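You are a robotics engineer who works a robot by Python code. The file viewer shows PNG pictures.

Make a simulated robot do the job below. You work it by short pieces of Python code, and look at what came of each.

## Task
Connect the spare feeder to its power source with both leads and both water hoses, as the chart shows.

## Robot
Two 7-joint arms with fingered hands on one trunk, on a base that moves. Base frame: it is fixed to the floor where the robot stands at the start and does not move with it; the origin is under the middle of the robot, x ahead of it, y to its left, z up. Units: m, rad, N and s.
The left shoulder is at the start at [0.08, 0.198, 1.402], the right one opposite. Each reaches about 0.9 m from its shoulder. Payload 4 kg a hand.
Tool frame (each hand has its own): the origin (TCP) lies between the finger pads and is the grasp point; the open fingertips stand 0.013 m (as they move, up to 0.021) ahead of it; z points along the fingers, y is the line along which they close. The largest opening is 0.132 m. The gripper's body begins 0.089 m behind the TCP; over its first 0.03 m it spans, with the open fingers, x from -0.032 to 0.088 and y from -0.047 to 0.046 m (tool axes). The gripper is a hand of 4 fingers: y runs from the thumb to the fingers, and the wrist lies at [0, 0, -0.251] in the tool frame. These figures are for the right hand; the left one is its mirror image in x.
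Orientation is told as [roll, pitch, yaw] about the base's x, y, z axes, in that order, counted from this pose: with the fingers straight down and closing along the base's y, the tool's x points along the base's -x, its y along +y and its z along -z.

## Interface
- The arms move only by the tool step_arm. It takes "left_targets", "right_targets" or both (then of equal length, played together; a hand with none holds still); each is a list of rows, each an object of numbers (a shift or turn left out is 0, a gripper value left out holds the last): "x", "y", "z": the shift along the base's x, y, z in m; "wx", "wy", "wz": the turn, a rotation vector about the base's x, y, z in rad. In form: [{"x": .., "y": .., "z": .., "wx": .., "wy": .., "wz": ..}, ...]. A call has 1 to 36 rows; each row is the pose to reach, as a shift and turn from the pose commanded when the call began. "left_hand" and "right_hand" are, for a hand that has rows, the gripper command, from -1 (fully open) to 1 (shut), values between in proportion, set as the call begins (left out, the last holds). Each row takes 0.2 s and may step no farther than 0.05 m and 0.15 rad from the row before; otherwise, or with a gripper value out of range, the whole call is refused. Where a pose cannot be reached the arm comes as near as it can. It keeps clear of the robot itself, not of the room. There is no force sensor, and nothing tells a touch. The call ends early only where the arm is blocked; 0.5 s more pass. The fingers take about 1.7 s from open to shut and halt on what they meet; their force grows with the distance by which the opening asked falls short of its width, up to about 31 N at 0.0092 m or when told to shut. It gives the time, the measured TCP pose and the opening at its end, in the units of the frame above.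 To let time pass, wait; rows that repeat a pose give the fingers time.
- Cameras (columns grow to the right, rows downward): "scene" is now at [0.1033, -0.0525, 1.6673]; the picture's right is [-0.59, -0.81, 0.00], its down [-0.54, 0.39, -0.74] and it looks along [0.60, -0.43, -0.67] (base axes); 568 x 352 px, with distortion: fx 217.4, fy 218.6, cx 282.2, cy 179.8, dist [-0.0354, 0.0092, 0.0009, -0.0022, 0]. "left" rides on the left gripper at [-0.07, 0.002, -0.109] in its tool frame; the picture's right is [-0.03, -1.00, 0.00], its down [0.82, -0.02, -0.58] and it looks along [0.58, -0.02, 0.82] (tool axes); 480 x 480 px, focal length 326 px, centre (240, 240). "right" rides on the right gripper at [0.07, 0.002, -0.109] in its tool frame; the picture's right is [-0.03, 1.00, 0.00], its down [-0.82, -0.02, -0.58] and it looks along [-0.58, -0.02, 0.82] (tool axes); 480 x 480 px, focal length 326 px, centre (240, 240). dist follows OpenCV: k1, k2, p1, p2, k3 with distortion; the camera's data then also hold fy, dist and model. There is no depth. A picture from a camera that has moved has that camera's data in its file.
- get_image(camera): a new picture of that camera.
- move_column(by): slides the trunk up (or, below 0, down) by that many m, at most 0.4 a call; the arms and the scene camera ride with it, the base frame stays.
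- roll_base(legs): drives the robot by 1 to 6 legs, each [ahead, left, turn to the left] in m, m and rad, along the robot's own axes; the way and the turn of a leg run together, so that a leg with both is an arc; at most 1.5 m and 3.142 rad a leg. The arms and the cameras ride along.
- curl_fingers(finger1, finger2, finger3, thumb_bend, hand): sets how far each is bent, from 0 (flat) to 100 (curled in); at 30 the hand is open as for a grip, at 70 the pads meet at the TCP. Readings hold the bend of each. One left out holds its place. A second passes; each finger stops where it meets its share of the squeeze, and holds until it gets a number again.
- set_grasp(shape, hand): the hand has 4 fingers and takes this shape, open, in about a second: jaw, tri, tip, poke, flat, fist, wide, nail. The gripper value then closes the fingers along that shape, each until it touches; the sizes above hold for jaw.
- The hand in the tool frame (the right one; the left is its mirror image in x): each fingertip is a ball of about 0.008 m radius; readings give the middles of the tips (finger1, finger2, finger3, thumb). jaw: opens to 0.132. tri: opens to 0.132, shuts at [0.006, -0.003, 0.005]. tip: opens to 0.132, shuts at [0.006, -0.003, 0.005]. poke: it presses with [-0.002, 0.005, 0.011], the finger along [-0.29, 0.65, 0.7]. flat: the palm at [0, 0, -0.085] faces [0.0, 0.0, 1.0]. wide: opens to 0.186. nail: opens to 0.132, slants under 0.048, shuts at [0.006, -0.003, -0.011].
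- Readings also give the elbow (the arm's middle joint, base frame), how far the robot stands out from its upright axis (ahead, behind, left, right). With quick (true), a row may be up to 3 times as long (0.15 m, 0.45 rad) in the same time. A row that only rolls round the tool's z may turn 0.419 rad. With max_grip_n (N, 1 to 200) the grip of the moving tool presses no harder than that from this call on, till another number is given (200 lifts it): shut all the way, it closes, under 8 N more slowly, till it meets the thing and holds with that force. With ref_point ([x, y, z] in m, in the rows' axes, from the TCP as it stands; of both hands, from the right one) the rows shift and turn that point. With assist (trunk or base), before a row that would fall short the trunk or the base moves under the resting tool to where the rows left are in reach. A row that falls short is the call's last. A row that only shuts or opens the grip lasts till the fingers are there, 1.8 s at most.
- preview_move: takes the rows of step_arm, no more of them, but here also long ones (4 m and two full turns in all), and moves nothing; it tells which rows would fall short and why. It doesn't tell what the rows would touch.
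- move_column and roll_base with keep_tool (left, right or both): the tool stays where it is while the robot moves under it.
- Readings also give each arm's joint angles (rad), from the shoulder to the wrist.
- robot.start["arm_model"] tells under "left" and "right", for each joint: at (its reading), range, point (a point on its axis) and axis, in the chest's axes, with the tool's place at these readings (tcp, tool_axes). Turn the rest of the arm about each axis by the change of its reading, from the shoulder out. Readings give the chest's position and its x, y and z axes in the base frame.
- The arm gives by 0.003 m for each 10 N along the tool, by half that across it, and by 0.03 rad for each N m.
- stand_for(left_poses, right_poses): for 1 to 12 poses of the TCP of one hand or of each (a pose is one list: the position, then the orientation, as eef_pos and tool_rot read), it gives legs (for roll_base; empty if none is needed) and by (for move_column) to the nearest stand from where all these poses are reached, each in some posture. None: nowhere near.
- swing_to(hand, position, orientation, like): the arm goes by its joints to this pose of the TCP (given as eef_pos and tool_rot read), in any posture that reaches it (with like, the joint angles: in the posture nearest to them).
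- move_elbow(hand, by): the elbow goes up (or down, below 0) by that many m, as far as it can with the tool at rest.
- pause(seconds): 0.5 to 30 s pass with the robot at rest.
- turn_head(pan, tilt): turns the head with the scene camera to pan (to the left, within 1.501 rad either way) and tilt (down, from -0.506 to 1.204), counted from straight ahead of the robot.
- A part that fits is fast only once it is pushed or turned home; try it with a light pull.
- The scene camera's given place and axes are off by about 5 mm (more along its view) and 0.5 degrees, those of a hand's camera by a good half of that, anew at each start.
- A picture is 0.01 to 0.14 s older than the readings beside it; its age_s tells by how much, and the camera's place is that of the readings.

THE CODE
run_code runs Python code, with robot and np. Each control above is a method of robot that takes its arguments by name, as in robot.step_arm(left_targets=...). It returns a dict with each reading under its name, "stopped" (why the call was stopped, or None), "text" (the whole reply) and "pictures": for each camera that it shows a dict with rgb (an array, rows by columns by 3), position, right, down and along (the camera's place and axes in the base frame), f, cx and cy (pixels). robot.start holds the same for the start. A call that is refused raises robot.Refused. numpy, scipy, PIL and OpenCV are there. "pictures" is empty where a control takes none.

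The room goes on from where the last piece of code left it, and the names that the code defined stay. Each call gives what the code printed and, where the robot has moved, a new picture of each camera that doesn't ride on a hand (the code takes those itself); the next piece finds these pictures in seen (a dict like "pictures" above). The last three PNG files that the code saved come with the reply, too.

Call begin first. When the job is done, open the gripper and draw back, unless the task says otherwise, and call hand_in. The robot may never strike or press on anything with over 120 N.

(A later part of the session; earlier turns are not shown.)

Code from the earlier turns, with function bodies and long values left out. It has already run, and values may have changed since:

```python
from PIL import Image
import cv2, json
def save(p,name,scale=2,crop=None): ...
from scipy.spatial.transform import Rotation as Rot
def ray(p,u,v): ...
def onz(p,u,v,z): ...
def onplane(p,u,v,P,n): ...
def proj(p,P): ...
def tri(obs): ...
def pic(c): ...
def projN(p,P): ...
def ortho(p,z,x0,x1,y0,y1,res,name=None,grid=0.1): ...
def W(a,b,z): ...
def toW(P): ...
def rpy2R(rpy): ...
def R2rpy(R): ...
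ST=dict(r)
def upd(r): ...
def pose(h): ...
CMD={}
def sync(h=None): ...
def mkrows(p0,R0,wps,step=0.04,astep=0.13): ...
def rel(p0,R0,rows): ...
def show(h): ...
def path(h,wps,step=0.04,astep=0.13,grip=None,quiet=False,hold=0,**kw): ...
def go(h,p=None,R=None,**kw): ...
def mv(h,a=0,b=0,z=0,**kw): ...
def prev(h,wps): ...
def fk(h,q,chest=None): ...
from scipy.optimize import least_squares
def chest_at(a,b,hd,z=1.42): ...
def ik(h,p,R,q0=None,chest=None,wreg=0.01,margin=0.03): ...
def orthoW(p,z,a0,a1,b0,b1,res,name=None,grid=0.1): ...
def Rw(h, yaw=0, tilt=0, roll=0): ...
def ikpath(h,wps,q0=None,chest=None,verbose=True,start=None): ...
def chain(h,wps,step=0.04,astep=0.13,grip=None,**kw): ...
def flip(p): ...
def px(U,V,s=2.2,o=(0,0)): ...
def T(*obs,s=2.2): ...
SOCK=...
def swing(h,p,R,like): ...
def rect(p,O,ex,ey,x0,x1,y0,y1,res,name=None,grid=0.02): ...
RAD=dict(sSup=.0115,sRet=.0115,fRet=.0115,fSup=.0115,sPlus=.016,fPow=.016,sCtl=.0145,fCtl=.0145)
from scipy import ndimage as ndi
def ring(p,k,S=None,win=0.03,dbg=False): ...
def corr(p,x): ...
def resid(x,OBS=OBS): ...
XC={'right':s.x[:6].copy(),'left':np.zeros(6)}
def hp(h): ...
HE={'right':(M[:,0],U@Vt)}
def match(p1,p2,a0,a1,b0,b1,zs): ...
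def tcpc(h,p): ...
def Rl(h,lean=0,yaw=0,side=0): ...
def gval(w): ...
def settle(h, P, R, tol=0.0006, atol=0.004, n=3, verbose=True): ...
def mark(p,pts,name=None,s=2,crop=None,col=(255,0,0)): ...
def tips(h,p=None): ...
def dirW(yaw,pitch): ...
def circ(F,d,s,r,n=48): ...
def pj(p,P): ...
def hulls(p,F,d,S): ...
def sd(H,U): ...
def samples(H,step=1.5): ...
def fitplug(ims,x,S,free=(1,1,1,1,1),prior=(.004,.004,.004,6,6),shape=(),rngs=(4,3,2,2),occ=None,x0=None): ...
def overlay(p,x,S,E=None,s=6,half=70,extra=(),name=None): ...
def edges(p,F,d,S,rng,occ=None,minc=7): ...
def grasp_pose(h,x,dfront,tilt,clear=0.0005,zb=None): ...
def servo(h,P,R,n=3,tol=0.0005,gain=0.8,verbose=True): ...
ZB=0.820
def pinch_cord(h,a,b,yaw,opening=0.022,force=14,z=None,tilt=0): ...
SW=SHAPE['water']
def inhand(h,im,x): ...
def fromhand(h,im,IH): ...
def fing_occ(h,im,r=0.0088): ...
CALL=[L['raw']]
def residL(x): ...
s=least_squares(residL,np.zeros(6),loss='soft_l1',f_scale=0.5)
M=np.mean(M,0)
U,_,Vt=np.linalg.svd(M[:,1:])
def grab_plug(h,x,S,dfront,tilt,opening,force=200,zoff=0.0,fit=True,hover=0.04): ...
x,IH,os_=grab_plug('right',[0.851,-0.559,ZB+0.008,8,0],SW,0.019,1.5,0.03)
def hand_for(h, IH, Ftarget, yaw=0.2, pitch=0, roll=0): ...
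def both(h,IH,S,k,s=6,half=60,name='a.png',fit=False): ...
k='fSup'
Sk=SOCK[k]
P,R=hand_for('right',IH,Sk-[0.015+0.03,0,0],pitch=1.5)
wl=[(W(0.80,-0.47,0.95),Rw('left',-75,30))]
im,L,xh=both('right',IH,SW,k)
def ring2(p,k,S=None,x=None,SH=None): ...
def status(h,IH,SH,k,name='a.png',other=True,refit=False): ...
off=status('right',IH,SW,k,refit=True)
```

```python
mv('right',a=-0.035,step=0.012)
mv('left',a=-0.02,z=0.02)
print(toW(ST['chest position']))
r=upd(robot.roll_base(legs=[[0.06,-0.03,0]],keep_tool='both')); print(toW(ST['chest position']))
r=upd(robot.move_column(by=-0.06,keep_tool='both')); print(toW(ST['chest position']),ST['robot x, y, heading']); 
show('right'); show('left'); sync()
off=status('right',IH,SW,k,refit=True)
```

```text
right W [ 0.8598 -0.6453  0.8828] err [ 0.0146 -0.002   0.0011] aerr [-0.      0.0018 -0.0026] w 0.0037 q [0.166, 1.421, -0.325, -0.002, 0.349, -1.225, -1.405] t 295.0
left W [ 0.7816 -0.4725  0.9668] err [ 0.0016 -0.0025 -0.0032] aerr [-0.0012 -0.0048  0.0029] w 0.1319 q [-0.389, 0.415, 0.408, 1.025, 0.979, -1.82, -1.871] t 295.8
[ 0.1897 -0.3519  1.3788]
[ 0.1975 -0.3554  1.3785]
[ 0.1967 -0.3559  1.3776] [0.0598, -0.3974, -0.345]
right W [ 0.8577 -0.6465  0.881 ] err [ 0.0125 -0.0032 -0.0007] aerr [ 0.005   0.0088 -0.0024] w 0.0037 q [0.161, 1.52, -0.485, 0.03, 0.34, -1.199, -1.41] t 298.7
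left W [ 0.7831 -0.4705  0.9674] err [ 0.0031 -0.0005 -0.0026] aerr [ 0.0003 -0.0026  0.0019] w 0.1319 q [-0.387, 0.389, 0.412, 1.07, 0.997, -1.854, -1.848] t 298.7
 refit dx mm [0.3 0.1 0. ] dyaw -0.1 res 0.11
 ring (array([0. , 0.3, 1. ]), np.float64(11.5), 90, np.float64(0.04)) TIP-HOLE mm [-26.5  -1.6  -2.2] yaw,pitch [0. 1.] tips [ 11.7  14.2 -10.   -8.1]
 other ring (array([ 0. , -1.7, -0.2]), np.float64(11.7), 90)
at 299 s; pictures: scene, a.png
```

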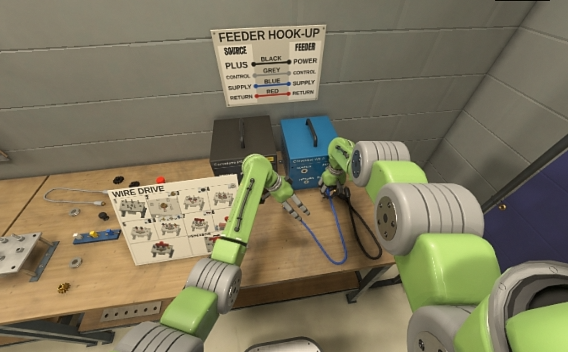

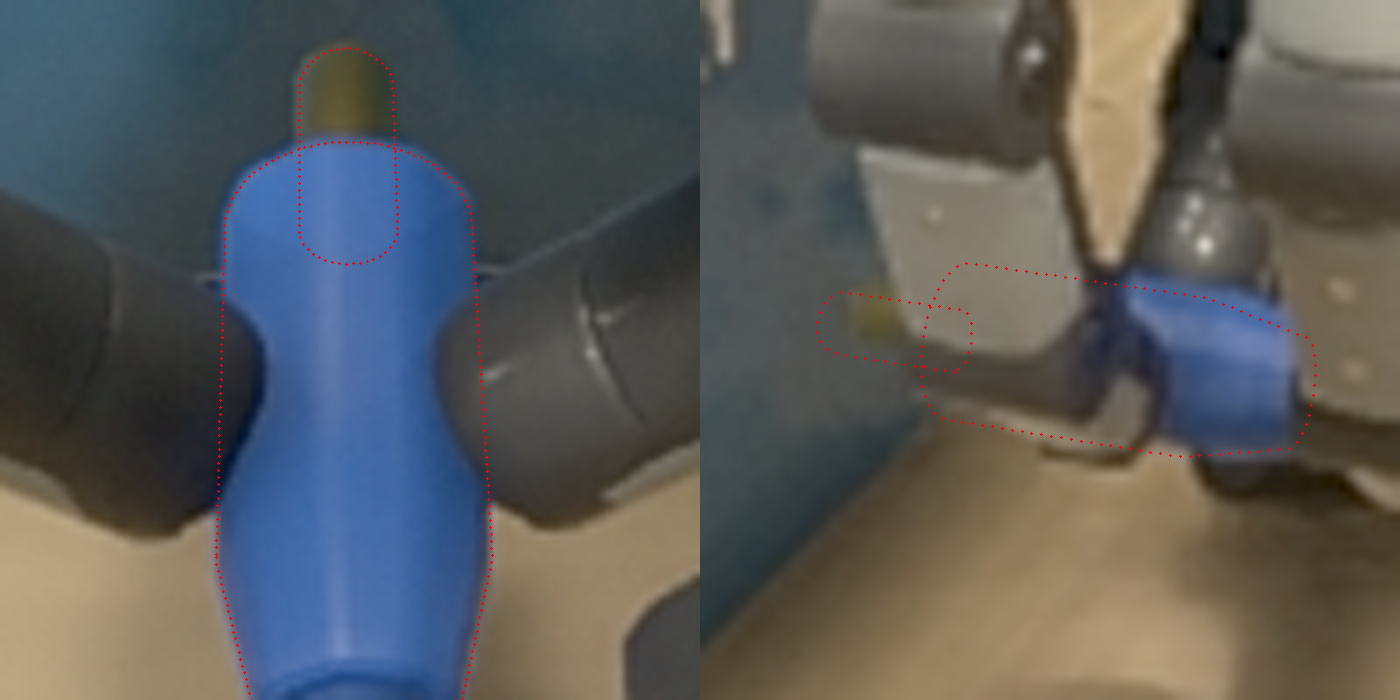

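```python
r=upd(robot.roll_base(legs=[[-0.06,0,0]])); sync(); print(toW(ST['chest position'])); show('right')
P,R=CMD['right']; qa=np.array(ST['right_joint angles'])
qb,ep,ea=ik('right',P+W(-0.01,0,0.01),R,[0.16,0.6,0.4,0.6,0.6,-1.8,-1.1]); print(qb,ep)
for s_ in np.linspace(0,1,6): print(np.round(toW(fk('right',qa+(qb-qa)*s_)[0]),3))
swing('right',P+W(-0.01,0,0.01),R,qb)
save(hp('right'),'a.png',1.5)
```

```text
[ 0.1305 -0.3551  1.3775]
right W [ 0.7947 -0.647   0.8835] err [0. 0. 0.] aerr [0. 0. 0.] w 0.0037 q [0.162, 1.517, -0.483, 0.033, 0.342, -1.203, -1.408] t 300.3
[ 0.1676  0.7032  0.3089  0.5179  0.5721 -1.7963 -1.1786] 2.422513495119254e-06
[ 0.792 -0.645  0.886]
[ 0.803 -0.646  0.882]
[ 0.807 -0.647  0.88 ]
[ 0.805 -0.647  0.881]
[ 0.798 -0.647  0.886]
[ 0.785 -0.647  0.894]
target q [ 0.17  0.7   0.31  0.52  0.57 -1.8  -1.18] 1.03246479938396e-09 5.13720291171108e-09
right W [ 0.7844 -0.6469  0.8926] err [-0.0003  0.0001 -0.0009] aerr [ 0.     0.005 -0.002] w 0.0037 q [0.168, 0.991, -0.436, 1.026, 0.606, -1.864, -1.143] t 303.6
at 304 s; pictures: scene, a.png
```

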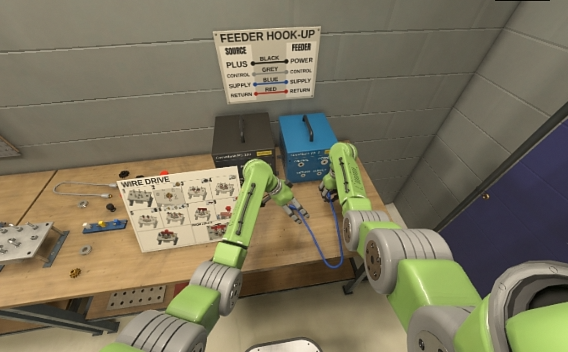

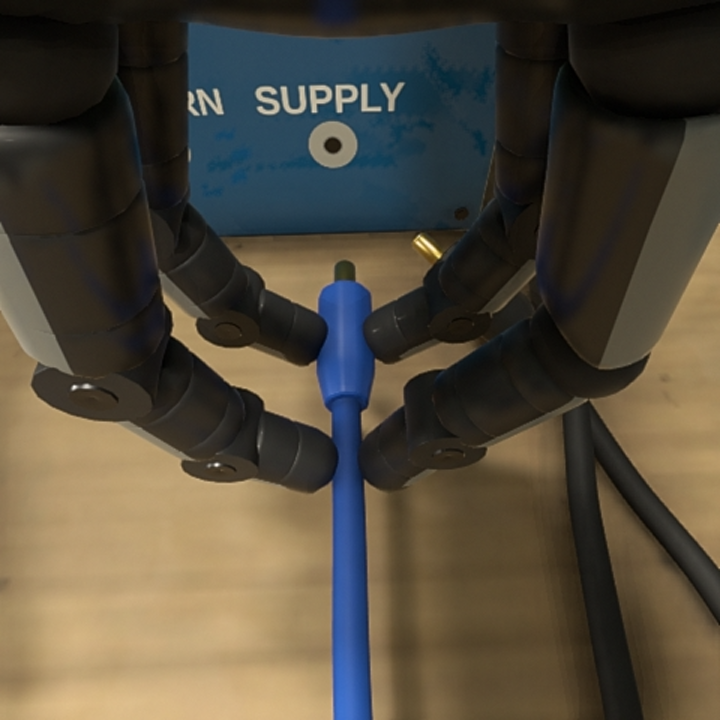

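```python
r=upd(robot.roll_base(legs=[[0.12,-0.03,0]],keep_tool='both')); print(toW(ST['chest position'])); show('right'); show('left')
r=upd(robot.move_column(by=-0.05,keep_tool='both')); print(toW(ST['chest position']),ST['robot x, y, heading']); 
show('right'); show('left'); sync()
P,R=hand_for('right',IH,SOCK[k]-[0.015+0.03,0,0],pitch=1.5)
ikpath('right',[(P,R),(P+W(0.05,0,0),R)])
```

```text
[ 0.2564 -0.3849  1.3966]
right W [ 0.7817 -0.6465  0.8939] err [-0.003   0.0005  0.0004] aerr [ 0.     0.003 -0.005] w 0.0037 q [0.147, 0.559, -0.468, 1.784, 0.859, -2.309, -0.864] t 307.0
left W [ 0.7227 -0.4725  0.9677] err [ 0.0024  0.0012 -0.0028] aerr [-0.0001  0.0044  0.0015] w 0.1319 q [-0.433, 0.042, 0.319, 1.663, 1.073, -2.033, -1.656] t 307.0
[ 0.2554 -0.384   1.3477] [0.1066, -0.4442, -0.345]
right W [ 0.7822 -0.6468  0.8937] err [-0.0025  0.0003  0.0002] aerr [ 0.     0.003 -0.005] w 0.0037 q [0.145, 0.56, -0.398, 1.862, 1.087, -2.615, -0.632] t 308.3
left W [ 0.7234 -0.4735  0.9667] err [ 0.0032  0.0002 -0.0038] aerr [0.0022 0.0033 0.0025] w 0.1319 q [-0.433, 0.049, 0.421, 1.691, 1.196, -2.229, -1.489] t 308.3
0 [ 0.12  0.76 -0.39  1.47  0.82 -2.26 -0.88] err 0.0000 0.0000 worst 0.0000 wrist [ 0.84 -0.64  1.13] elb [ 0.54 -0.61  1.08]
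1 [ 0.11  0.94 -0.38  1.14  0.69 -2.04 -1.  ] err 0.0000 0.0000 worst 0.0000 wrist [ 0.89 -0.64  1.13] elb [ 0.59 -0.61  1.13]
at 308 s; pictures: scene
```

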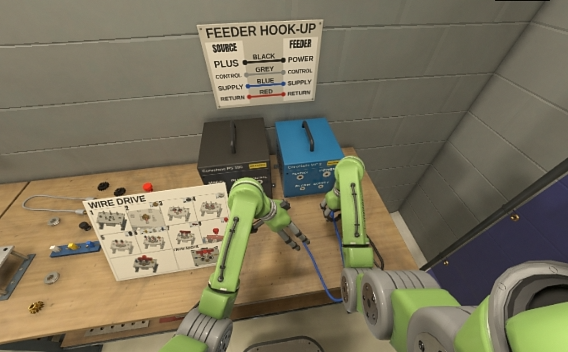

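```python
r=upd(robot.move_elbow(hand='right',by=0.07)); show('right'); sync('right')
chain('right',[(P,R)],step=0.012,hold=2)
chain('left',[(W(0.82,-0.48,0.945),Rw('left',-82,28))],step=0.02,hold=2)
def ring3(p,k,x=None,SH=None):
    # shift the camera so that the ring is where it belongs, with its true size
    q=dict(p); q.pop('lin',None); info=None
    for it in range(2):
        rg=ring2(q,k,x=None,SH=SH) if x is None else ring2(q,k,x=x(q),SH=SH)
        if rg is None: return q,None
        C=W(*rg[0]); S=W(*SOCK[k]); v=q['position']-C
        wgt=0.85 if p.get('own') else 0.0
        sc=1+wgt*(RAD[k]/rg[1]-1) if it==0 else 1
        q['position']=S+v*sc
        if it==0: info=(np.round((rg[0]-SOCK[k])*1000,1),round(float(rg[1])*1000,2),rg[2])
    return q,info
def status(h,IH,SH,k,name='a.png',other=True,refit=True):
    im=hp(h); im['own']=True; half=50 if SH['R']<0.01 else 70; s=700//(2*half)
    p0=im['position']; im,info=ring3(im,k,lambda q:fromhand(h,q,IH),SH); xh=fromhand(h,im,IH)
    if refit:
        xf,_,e,E=fitplug([im],xh,SH,free=(1,1,0,1,0),occ=[fing_occ(h,im,0.0095)],rngs=(3,2,2)); print(' refit dx mm',np.round((xf-xh)[:3]*1000,1),'dyaw %.1f'%(xf-xh)[3],'res %.2f'%e,end='')
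    tip=toW(W(*xh[:3])+dirW(*xh[3:])*SH['Lp']); off=tip-SOCK[k]
    print(' ring',info,'camshift',np.round(toW(im['position']-p0)*1000,1))
    print(' TIP-HOLE mm',np.round(off*1000,1),'yaw,pitch',np.round(xh[3:],1),'tips',np.round(np.array(ST[h+'_fingertips'])[:,1]*1000,1),'cmd-meas',np.round(toW(CMD[h][0]-tcpc(h,im)[0])*1000,1))
    o=[overlay(im,xh,SH,None,half=half,s=s,extra=[W(*SOCK[k])])]
    if other:
        L=hp('left' if h=='right' else 'right'); L,il=ring3(L,k,lambda q:xh,SH); print(' other ring',il)
        o.append(overlay(L,xh,SH,None,half=half*7//10,s=10 if half==50 else 7,extra=[W(*SOCK[k])])); globals()['LASTL']=L
        hh=min(a.shape[0] for a in o); o=[a[:hh] for a in o]
    if name: Image.fromarray(np.hstack(o)).save(name)
    globals()['LAST']=im; globals()['LASTX']=xh; globals()['LASTO']=np.hstack(o)
    return off
off=status('right',IH,SW,k,name='a.png')
mv('right',a=-off[0]-0.008,b=-off[1],z=-off[2]-0.001,step=0.006,hold=3)
off=status('right',IH,SW,k,name='b.png')
```

```text
right W [ 0.7824 -0.6472  0.8939] err [ 0.0003 -0.0004  0.0002] aerr [0. 0. 0.] w 0.0037 q [0.147, 0.586, -0.48, 1.854, 0.976, -2.473, -0.745] t 310.8
right W [ 0.8572 -0.6427  0.8807] err [ 0.0024  0.0004 -0.0008] aerr [-0.004  -0.0012  0.0002] w 0.0037 q [0.113, 0.778, -0.438, 1.454, 0.756, -2.162, -0.937] t 313.4
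left W [ 0.8193 -0.4807  0.9475] err [-0.0007 -0.0007  0.0025] aerr [-0.0017  0.0024  0.0002] w 0.1319 q [-0.358, 0.658, -0.25, 1.532, 1.126, -2.066, -1.84] t 315.3
 refit dx mm [-0.  -0.1  0. ] dyaw -0.2 res 0.13 ring (array([ 0. , -0.1,  0.2]), 11.43, 90) camshift [-0.7  0.1  0.3]
 TIP-HOLE mm [-27.2   0.2  -2.1] yaw,pitch [0.2 1.6] tips [ 11.7  14.2 -10.   -8.1] cmd-meas [-2.8 -0.1  2.6]
 other ring (array([-0. , -1.8, -2. ]), 11.63, 90)
right W [ 0.876  -0.6424  0.881 ] err [ 0.0021  0.0009 -0.0017] aerr [-0.004  -0.0022  0.0031] w 0.0037 q [0.108, 0.836, -0.429, 1.346, 0.719, -2.1, -0.969] t 316.8
 refit dx mm [-0.1 -0.1  0. ] dyaw -0.4 res 0.19 ring (array([ 0. , -1. ,  0.1]), 11.45, 77) camshift [-0.5  1.   0.3]
 TIP-HOLE mm [-9.1  0.8 -0.8] yaw,pitch [0.1 1.6] tips [ 11.7  14.2 -10.   -8.1] cmd-meas [-1.7 -1.   2.4]
 other ring (array([-0. , -2.2, -2. ]), 11.55, 83)
at 317 s; pictures: scene, a.png, b.png
```

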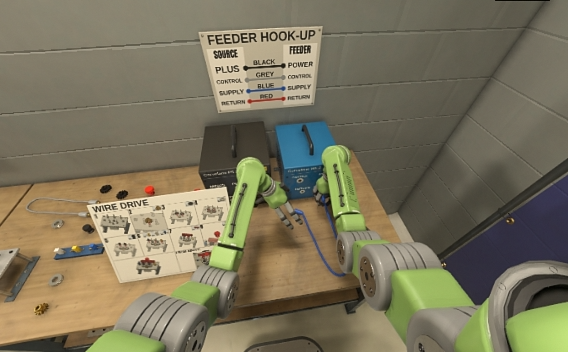

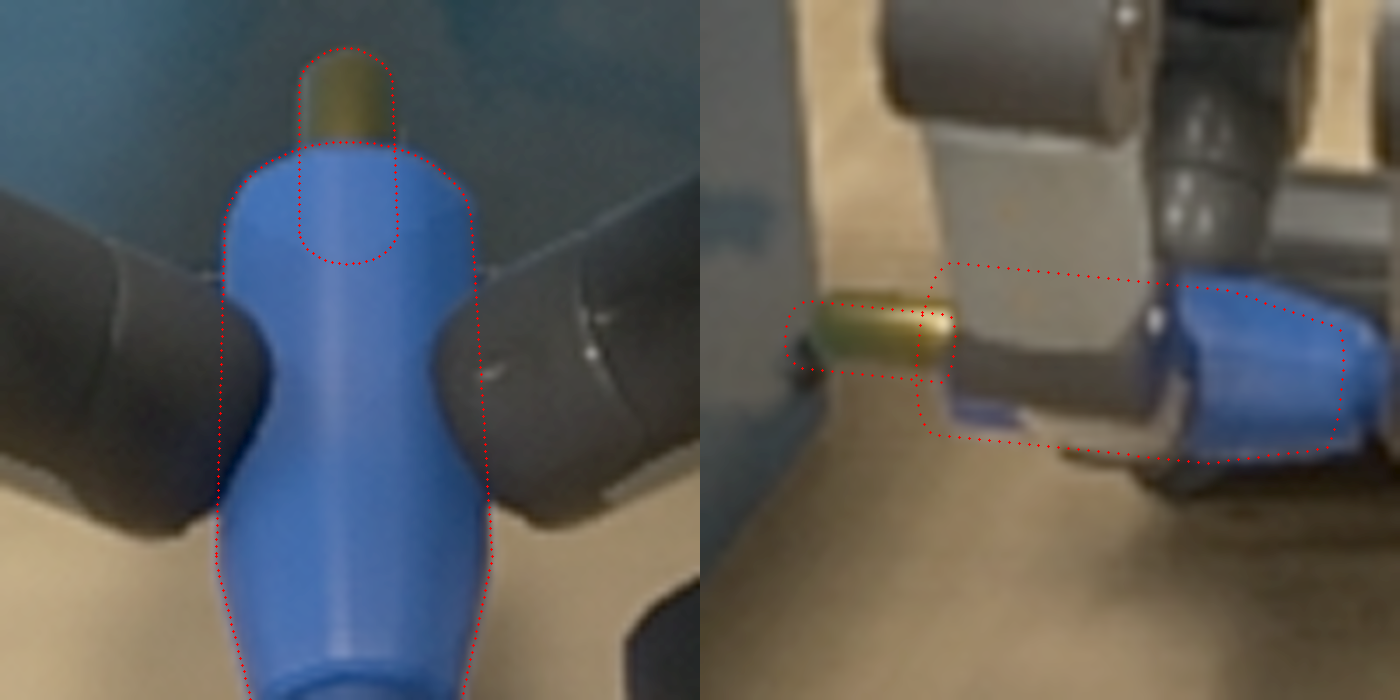

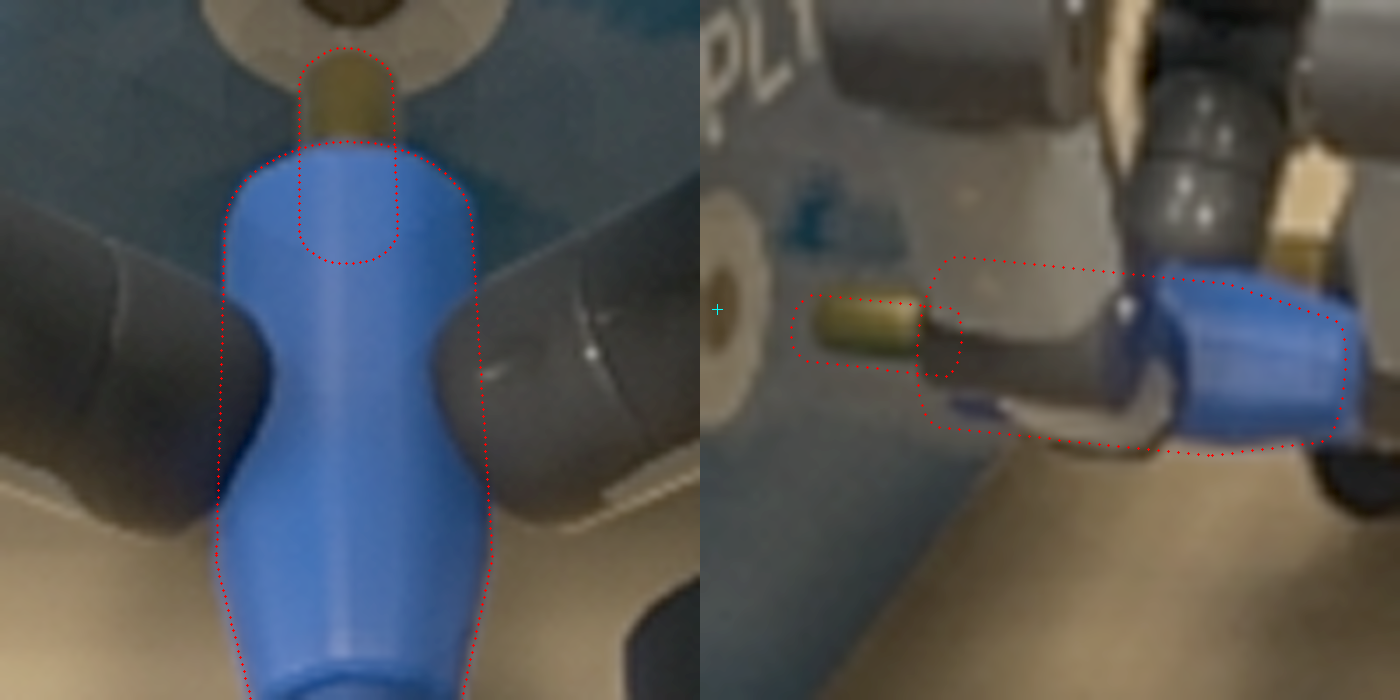

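```python
def along_ray(h,IH,S,d):
    tip=IH[0]+IH[1]*S['Lp']; v=HE[h][0]-tip; return (IH[0]+v/np.linalg.norm(v)*d,IH[1])
IH=along_ray('right',IH,SW,0.0019)
mv('right',a=0.008,b=-0.0008,z=-0.0005,step=0.003,hold=3)
off=status('right',IH,SW,k,name='a.png')
```

```text
right W [ 0.8836 -0.6435  0.8817] err [ 0.0017  0.0006 -0.0005] aerr [-0.003  -0.0002  0.0002] w 0.0037 q [0.11, 0.862, -0.424, 1.297, 0.702, -2.068, -0.988] t 318.1
 refit dx mm [ 0.2 -0.1  0. ] dyaw -0.5 res 0.36 ring (array([0. , 0.7, 1.9]), 11.44, 74) camshift [-0.5 -0.7 -1.5]
 TIP-HOLE mm [-3.4 -0.7  0.1] yaw,pitch [0.3 1.6] tips [ 11.7  14.2 -10.   -8.1] cmd-meas [-0.8 -0.2  2.2]
 other ring (array([ 0. , -2.1, -2. ]), 11.63, 76)
at 318 s; pictures: scene, a.png
```

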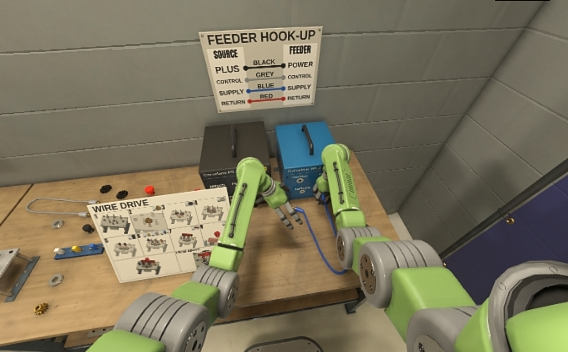

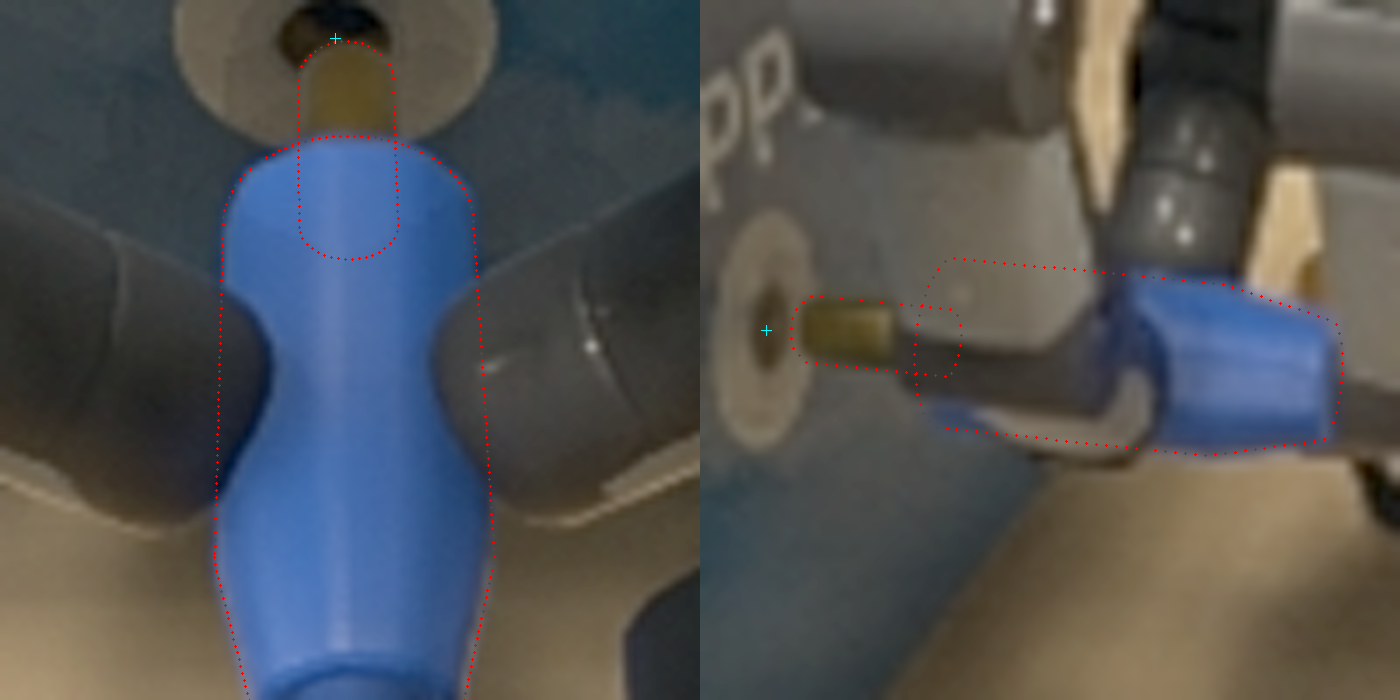

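```python
mv('right',a=0.002,b=0.0009,z=-0.0004,step=0.002,hold=3)
off=status('right',IH,SW,k,name='a.png')
if np.hypot(off[1],off[2])<0.0009:
    mv('right',a=0.007,step=0.0015,hold=3)
    off=status('right',IH,SW,k,name='b.png')
```

```text
right W [ 0.8863 -0.6429  0.8799] err [ 0.0024  0.0003 -0.0019] aerr [-0.003  -0.0012  0.0032] w 0.0037 q [0.108, 0.876, -0.422, 1.269, 0.691, -2.049, -0.998] t 319.2
 refit dx mm [-0.  -0.1  0. ] dyaw -0.4 res 0.22 ring (array([ 0. , -0.3,  0.2]), 11.47, 70) camshift [-0.2  0.3  0. ]
 TIP-HOLE mm [ 0.1 -0.6 -0.4] yaw,pitch [0.3 1.5] tips [ 11.7  14.2 -10.   -8.1] cmd-meas [-2.3  0.6  2.3]
 other ring (array([ 0. , -2.2, -2.1]), 11.65, 76)
right W [ 0.8919 -0.6427  0.8814] err [ 0.001   0.0005 -0.0004] aerr [-0.004  -0.0023  0.0041] w 0.0037 q [0.106, 0.899, -0.419, 1.22, 0.674, -2.019, -1.014] t 320.9
 refit dx mm [-0.1 -0.1  0. ] dyaw -0.2 res 0.20 ring (array([0. , 0.1, 1.6]), 11.4, 63) camshift [-0.9 -0.1 -0.8]
 TIP-HOLE mm [ 5.1  0.3 -0.5] yaw,pitch [0.4 1.6] tips [ 11.7  14.2 -10.   -8.1] cmd-meas [-0.4 -0.3  2.5]
 other ring (array([ 0. , -0.7,  0.1]), 11.56, 48)
at 321 s; pictures: scene, a.png, b.png
```

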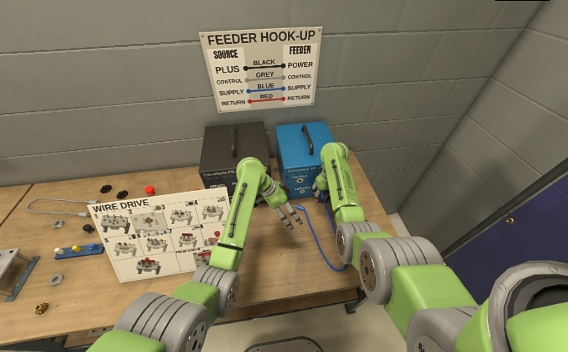

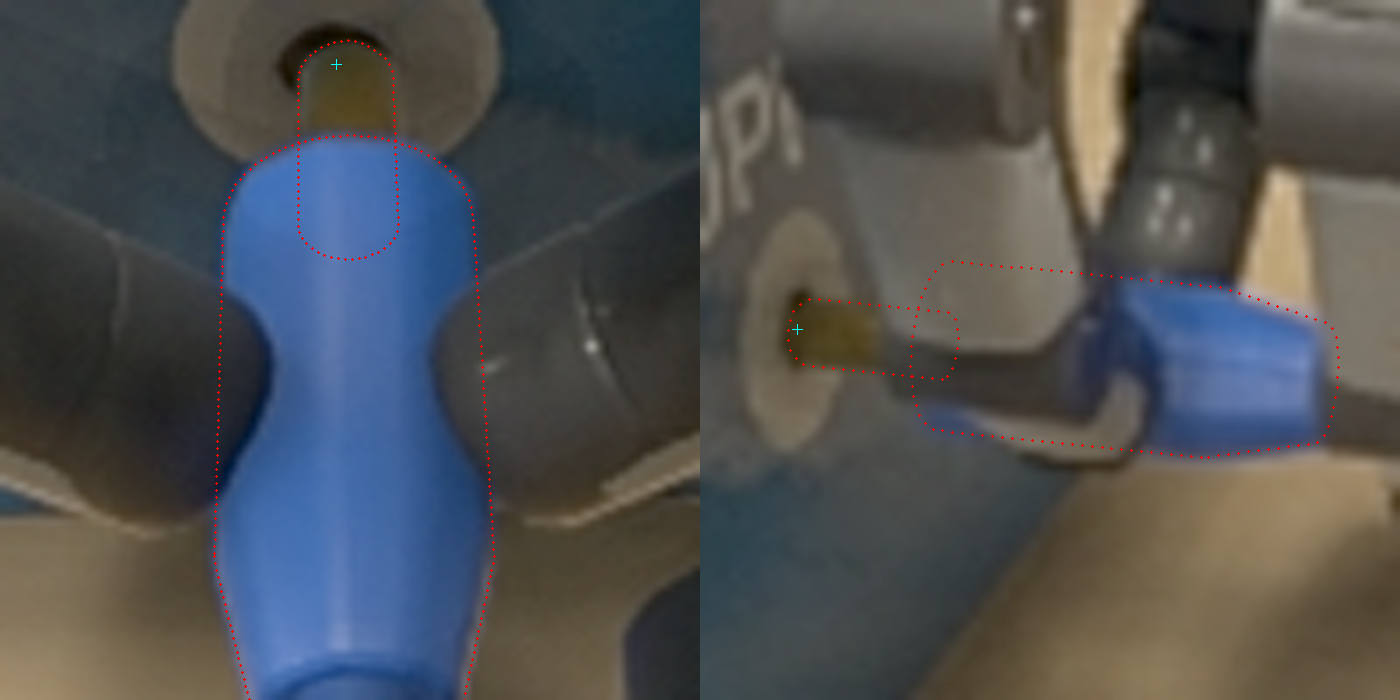

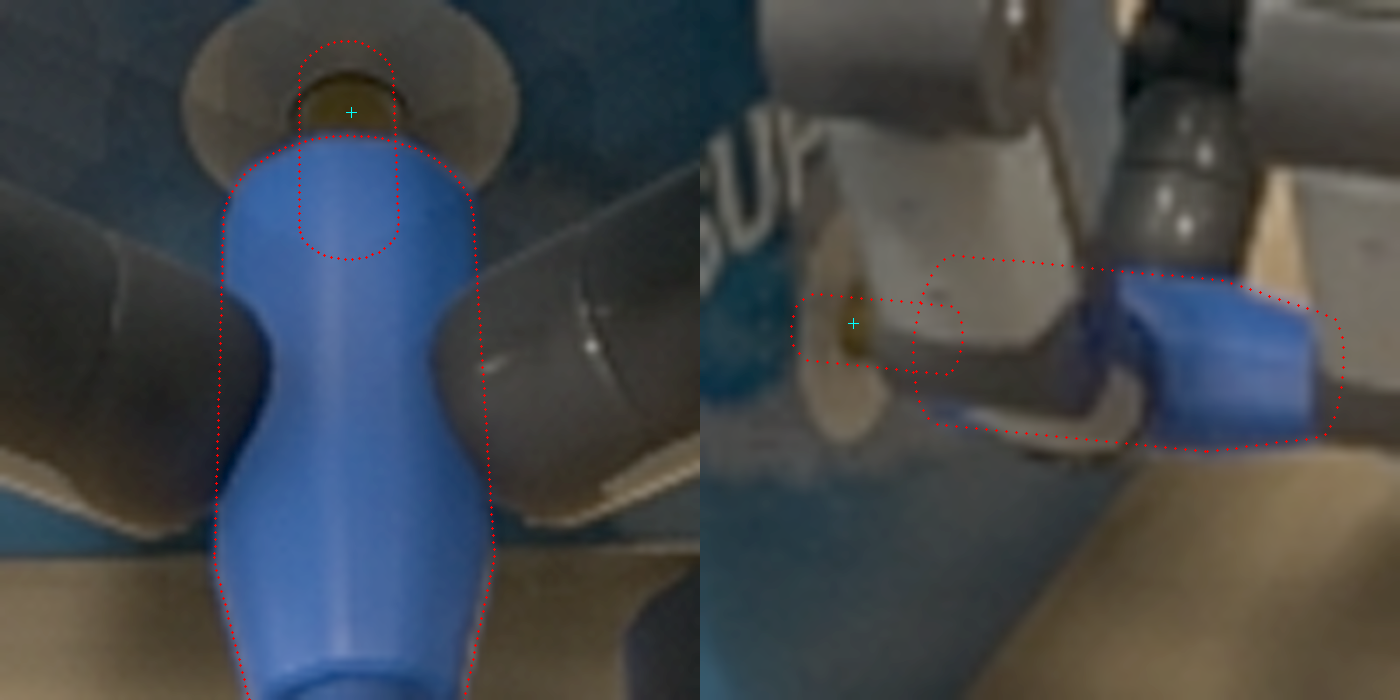

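```python
os_=[]
for i in range(3):
    mv('right',a=0.004,step=0.001,hold=2)
    off=status('right',IH,SW,k,name=None); os_.append(LASTO)
Image.fromarray(np.vstack(os_)).resize((980,1470)).save('a.png'); save(LASTL,'b.png',2)
```

```text
right W [ 0.8942 -0.6434  0.8809] err [-0.0007 -0.0003 -0.0009] aerr [-0.004  -0.0003  0.0052] w 0.0031 q [0.106, 0.918, -0.417, 1.183, 0.661, -1.998, -1.026] t 322.4
 refit dx mm [-0.5  0.3  0. ] dyaw 0.3 res 0.22 ring (array([ 0. , -0.6,  2.2]), 11.4, 51) camshift [-0.8  0.6 -1.4]
 TIP-HOLE mm [ 8.9 -0.1 -0.1] yaw,pitch [0.4 1.6] tips [ 11.8  14.2 -10.   -8.1] cmd-meas [-0.1  0.1  2. ]
 other ring (array([ 0. , -0.5,  0.2]), 11.57, 39)
right W [ 0.8956 -0.6428  0.8808] err [-0.0033  0.0003 -0.001 ] aerr [-0.005   0.0017  0.0061] w 0.0032 q [0.105, 0.925, -0.415, 1.164, 0.656, -1.99, -1.031] t 323.9
 refit dx mm [-0.5  0.3  0. ] dyaw 0.3 res 0.21 ring (array([ 0. , -0.1,  1.5]), 11.39, 51) camshift [-0.9  0.1 -0.7]
 TIP-HOLE mm [ 9.5 -0.  -0.5] yaw,pitch [0.5 1.4] tips [ 11.8  14.2 -10.   -8.1] cmd-meas [3.2 0.2 2.3]
 other ring (array([ 0. , -0.8,  0.1]), 11.56, 37)
right W [ 0.8977 -0.6446  0.8806] err [-0.0052 -0.0014 -0.0012] aerr [-0.0061  0.0047  0.0061] w 0.0032 q [0.105, 0.941, -0.414, 1.134, 0.648, -1.974, -1.04] t 325.4
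 refit dx mm [-0.8  0.2  0. ] dyaw 0.2 res 0.22 ring (array([ 0. , -0.1,  1.6]), 11.41, 47) camshift [-0.8  0.1 -0.9]
 TIP-HOLE mm [11.3  0.  -0.3] yaw,pitch [0.6 1.4] tips [ 11.8  14.2 -10.   -8.1] cmd-meas [5.4 0.2 2. ]
 other ring (array([ 0. , -1.8, -1. ]), 11.96, 26)
at 325 s; pictures: scene, a.png, b.png
```

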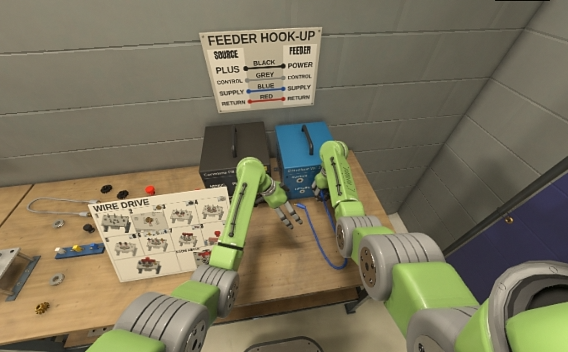

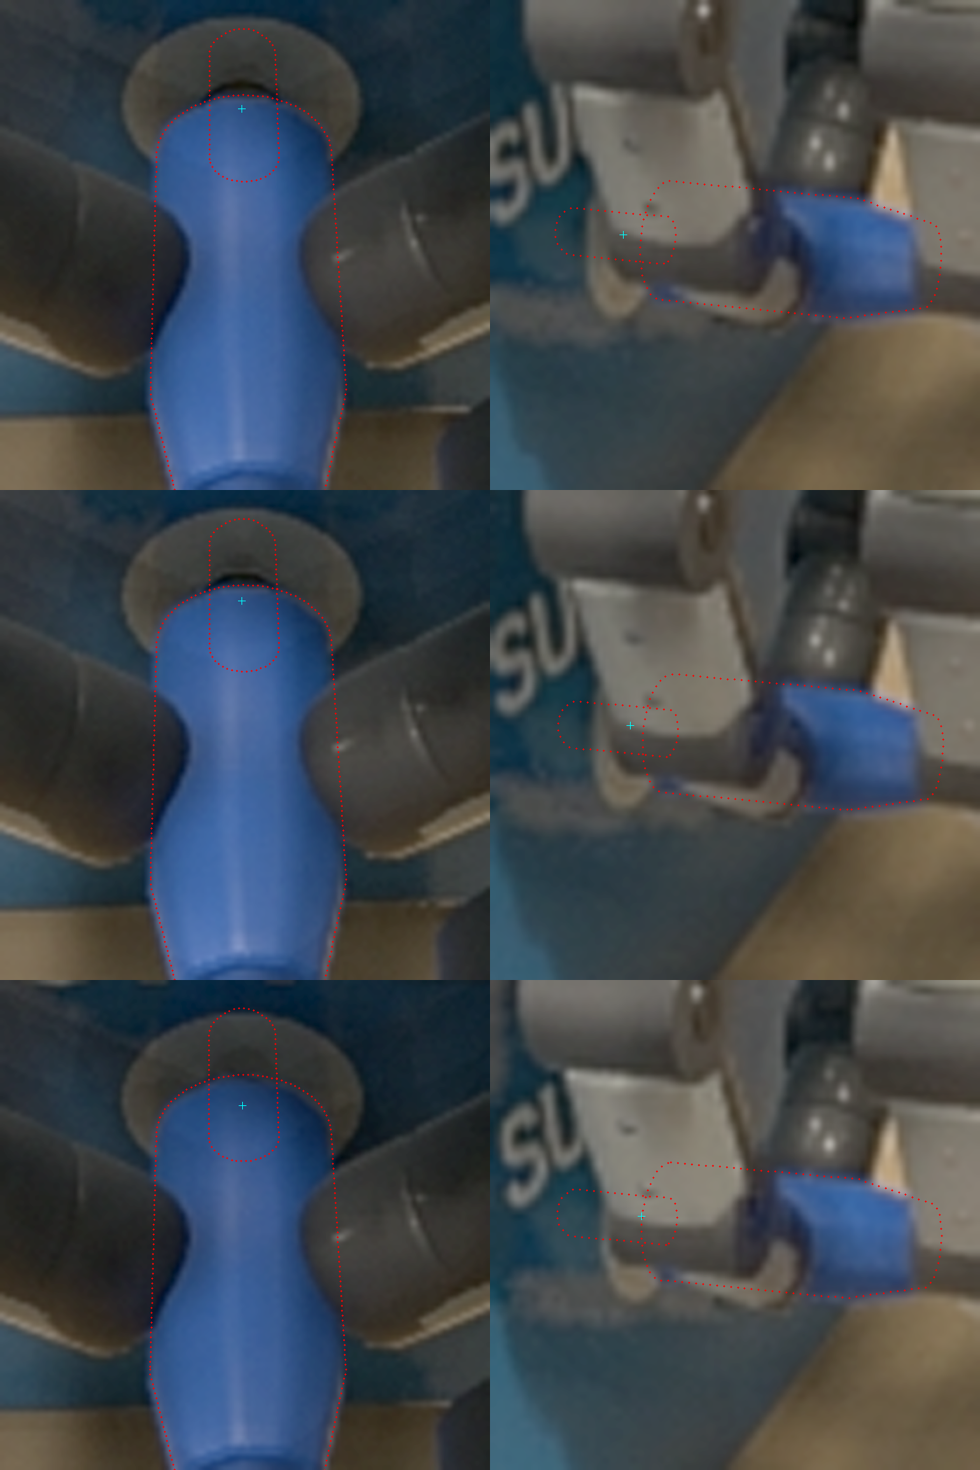

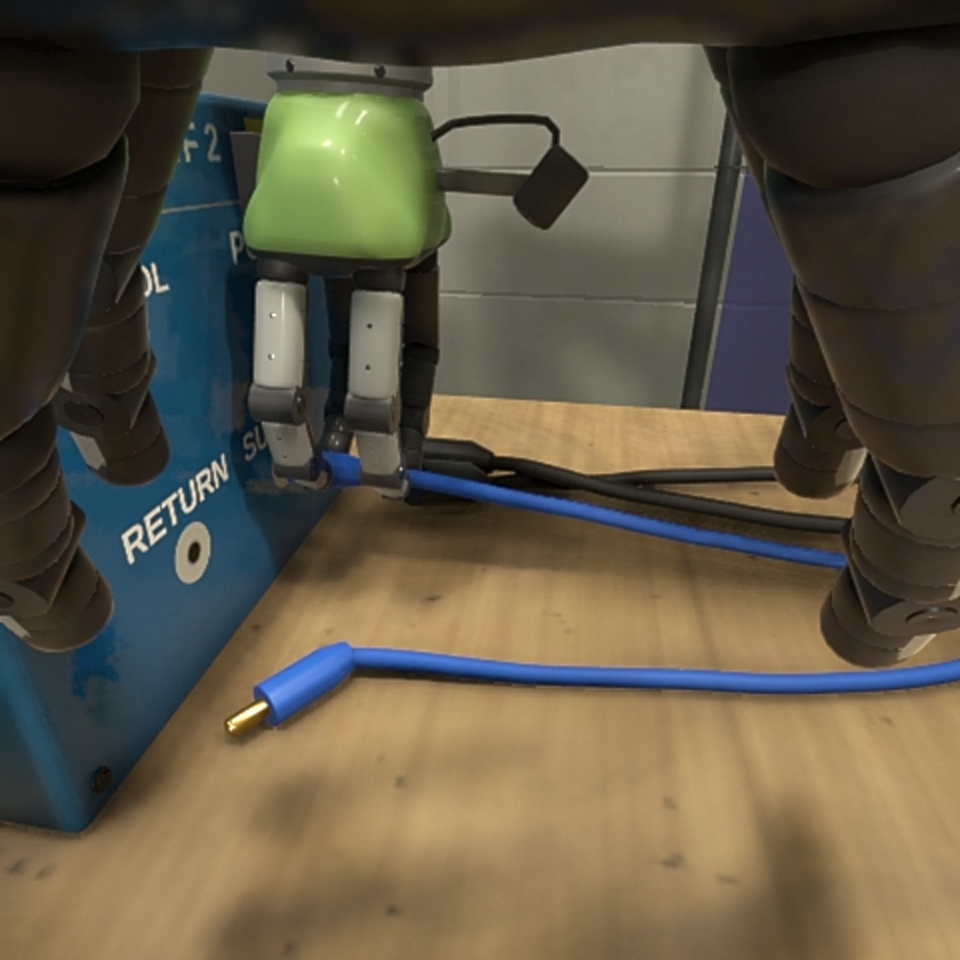

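```python
os_=[]
for i in range(2):
    mv('right',a=0.002,step=0.001,hold=2)
    off=status('right',IH,SW,k,name=None); os_.append(LASTO)
    if off[0]>0.0135: break
Image.fromarray(np.vstack(os_)).save('a.png')
```

```text
right W [ 0.9011 -0.6432  0.8808] err [-0.0037  0.     -0.001 ] aerr [-0.005   0.0027  0.0071] w 0.0032 q [0.105, 0.955, -0.41, 1.105, 0.639, -1.955, -1.049] t 326.5
 refit dx mm [-0.9  0.2  0. ] dyaw 0.2 res 0.17 ring None camshift [0. 0. 0.]
 TIP-HOLE mm [16.5  0.4  0.4] yaw,pitch [0.6 1.3] tips [ 11.8  14.2 -10.   -8.1] cmd-meas [ 2.2 -0.1  1.3]
 other ring None
at 327 s; pictures: scene, a.png
```

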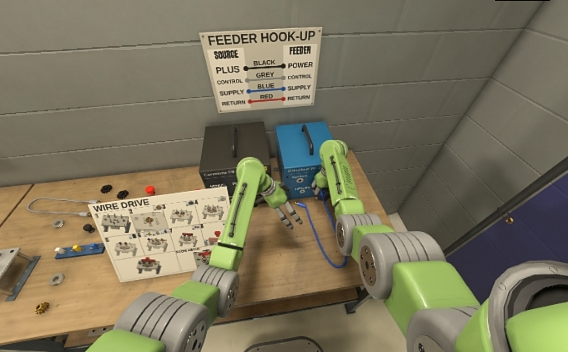

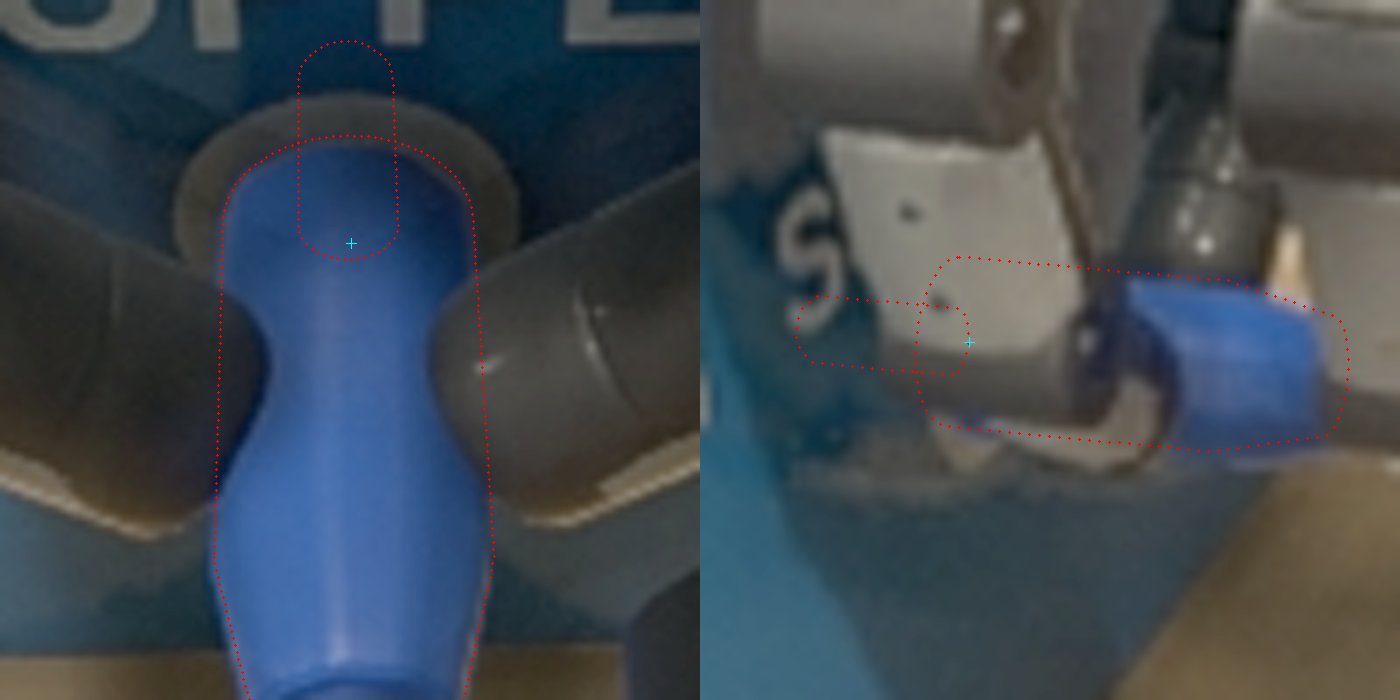

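```python
def topedge(p,k):
    # where the ring's top edge and the plug's front edge lie in the picture (rows)
    c=pj(p,np.array([W(*SOCK[k])]))[0]; u=int(round(c[0])); v=int(round(c[1]))
    col=p['rgb'][v-40:v+5,u-2:u+3].astype(float).mean(1); return col
os_=[]
def crop(p,c=(232,205),half=40,s=6):
    im=p['rgb'][c[1]-half:c[1]+half,c[0]-half:c[0]+half]; im=cv2.resize(np.ascontiguousarray(im),None,fx=s,fy=s,interpolation=cv2.INTER_CUBIC)
    return (255*(im/255.)**0.6).astype('u1')
os_.append(crop(LAST))
for d in [0.002,-0.005,-0.003,-0.002]:
    mv('right',a=d,step=0.001,hold=2); im=hp('right'); print('  cam tcp',toW(tcpc('right',im)[0])); os_.append(crop(im))
mv('right',a=0.004,step=0.001,hold=2); im=hp('right'); os_.append(crop(im))
Image.fromarray(np.vstack([np.hstack(os_[:3]),np.hstack(os_[3:])])).save('a.png')
```

```text
right W [ 0.9014 -0.6433  0.8808] err [-0.0055 -0.0001 -0.001 ] aerr [-0.0041  0.0047  0.0082] w 0.0032 q [0.105, 0.963, -0.41, 1.086, 0.634, -1.944, -1.056] t 327.6
  cam tcp [ 0.903  -0.6432  0.8804]
right W [ 0.9009 -0.6429  0.8811] err [-0.0009  0.0003 -0.0007] aerr [-0.003   0.0008  0.0042] w 0.0032 q [0.105, 0.942, -0.41, 1.131, 0.648, -1.969, -1.038] t 329.3
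  cam tcp [ 0.9028 -0.6431  0.8809]
right W [ 0.9006 -0.6428  0.8812] err [ 0.0017  0.0003 -0.0006] aerr [-0.002  -0.0042  0.0032] w 0.0032 q [0.105, 0.929, -0.408, 1.157, 0.654, -1.981, -1.03] t 330.7
  cam tcp [ 0.9016 -0.6435  0.8816]
right W [ 0.902  -0.6426  0.8811] err [ 0.0051  0.0006 -0.0007] aerr [-0.004  -0.0062  0.0001] w 0.0032 q [0.103, 0.923, -0.408, 1.168, 0.656, -1.986, -1.026] t 331.8
  cam tcp [ 0.9014 -0.6433  0.8816]
right W [ 0.9022 -0.6428  0.881 ] err [ 0.0013  0.0004 -0.0008] aerr [-0.004  -0.0022  0.0021] w 0.0032 q [0.105, 0.934, -0.408, 1.143, 0.651, -1.974, -1.037] t 333.3
at 333 s; pictures: scene, a.png
```

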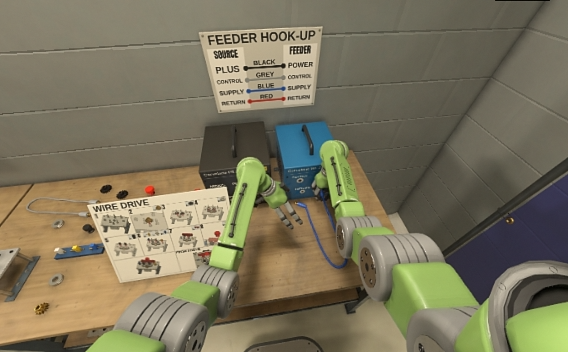

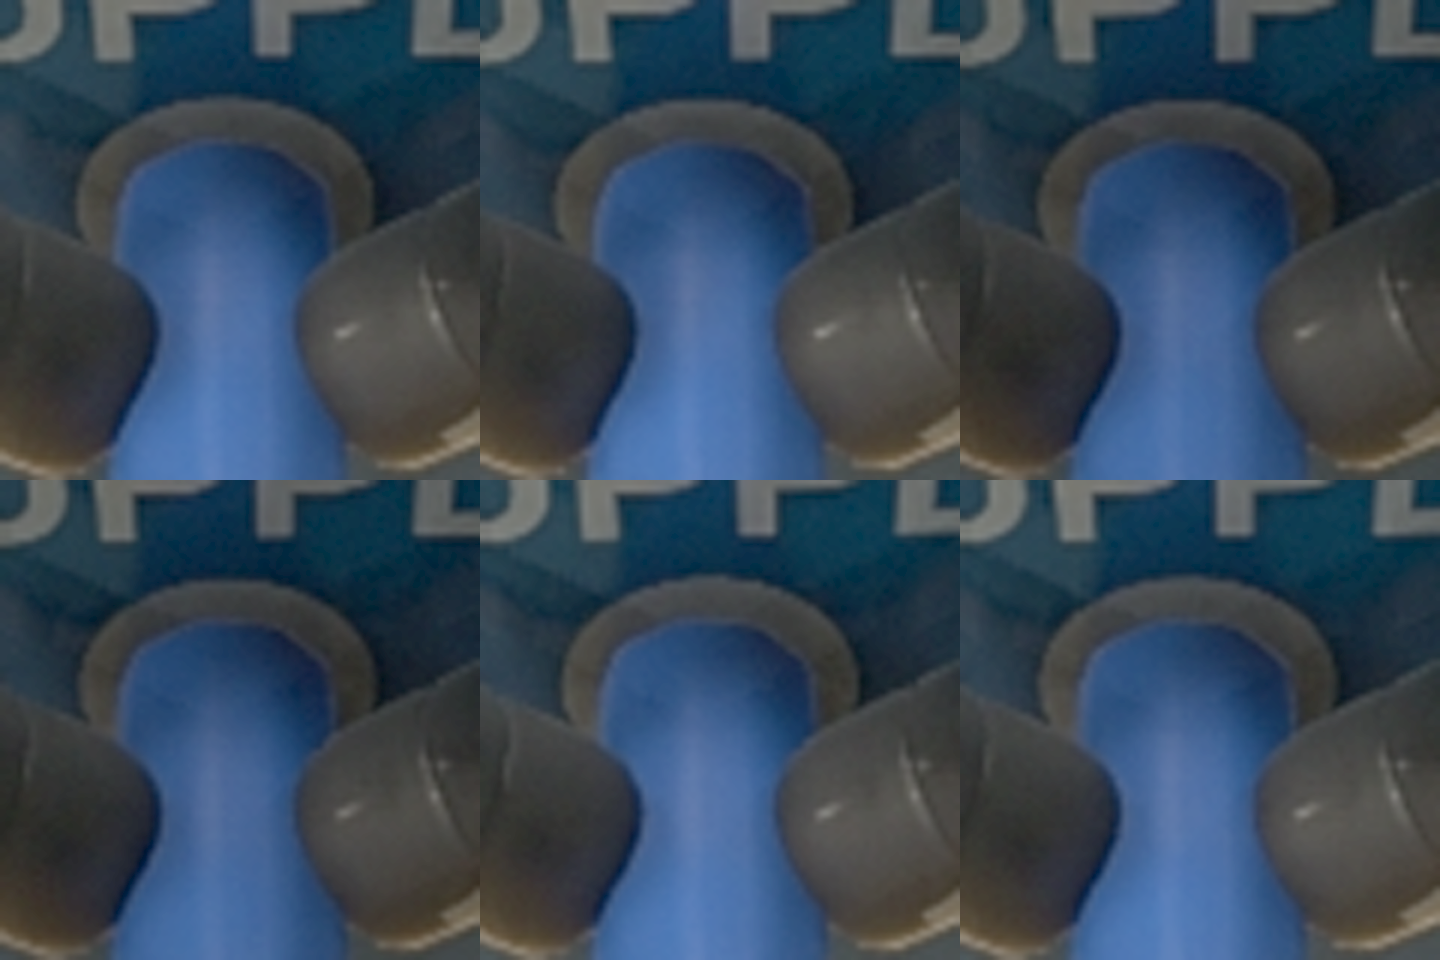

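```python
go('right',grip=gval(0.04),hold=4,quiet=True)
mv('right',a=-0.02,z=0.01,step=0.01,quiet=True); mv('right',a=-0.02,z=0.06,step=0.02)
L=hp('left'); L,info=ring3(L,k,lambda q:np.r_[SOCK[k],0.2,0],SW); print(info)
xs,_,e,E=fitplug([L],np.r_[SOCK[k]-[0.001,0,0],0.2,0],SW,free=(1,0,1,0,1)); print(xs-np.r_[SOCK[k],0,0],e)
overlay(L,xs,SW,E[0],half=40,s=12,extra=[W(*SOCK[k])],name='a.png'); save(L,'b.png',2)
```

```text
right W [ 0.8611 -0.6432  0.9521] err [ 0.0002 -0.      0.0003] aerr [-0.005  -0.0043  0.0021] w 0.0406 q [0.115, 0.812, -0.389, 1.569, 0.993, -2.508, -0.702] t 337.3
None
[0.0004 0.     0.0006 0.2    0.8105] 0.19314758752704364
at 337 s; pictures: scene, a.png, b.png
```

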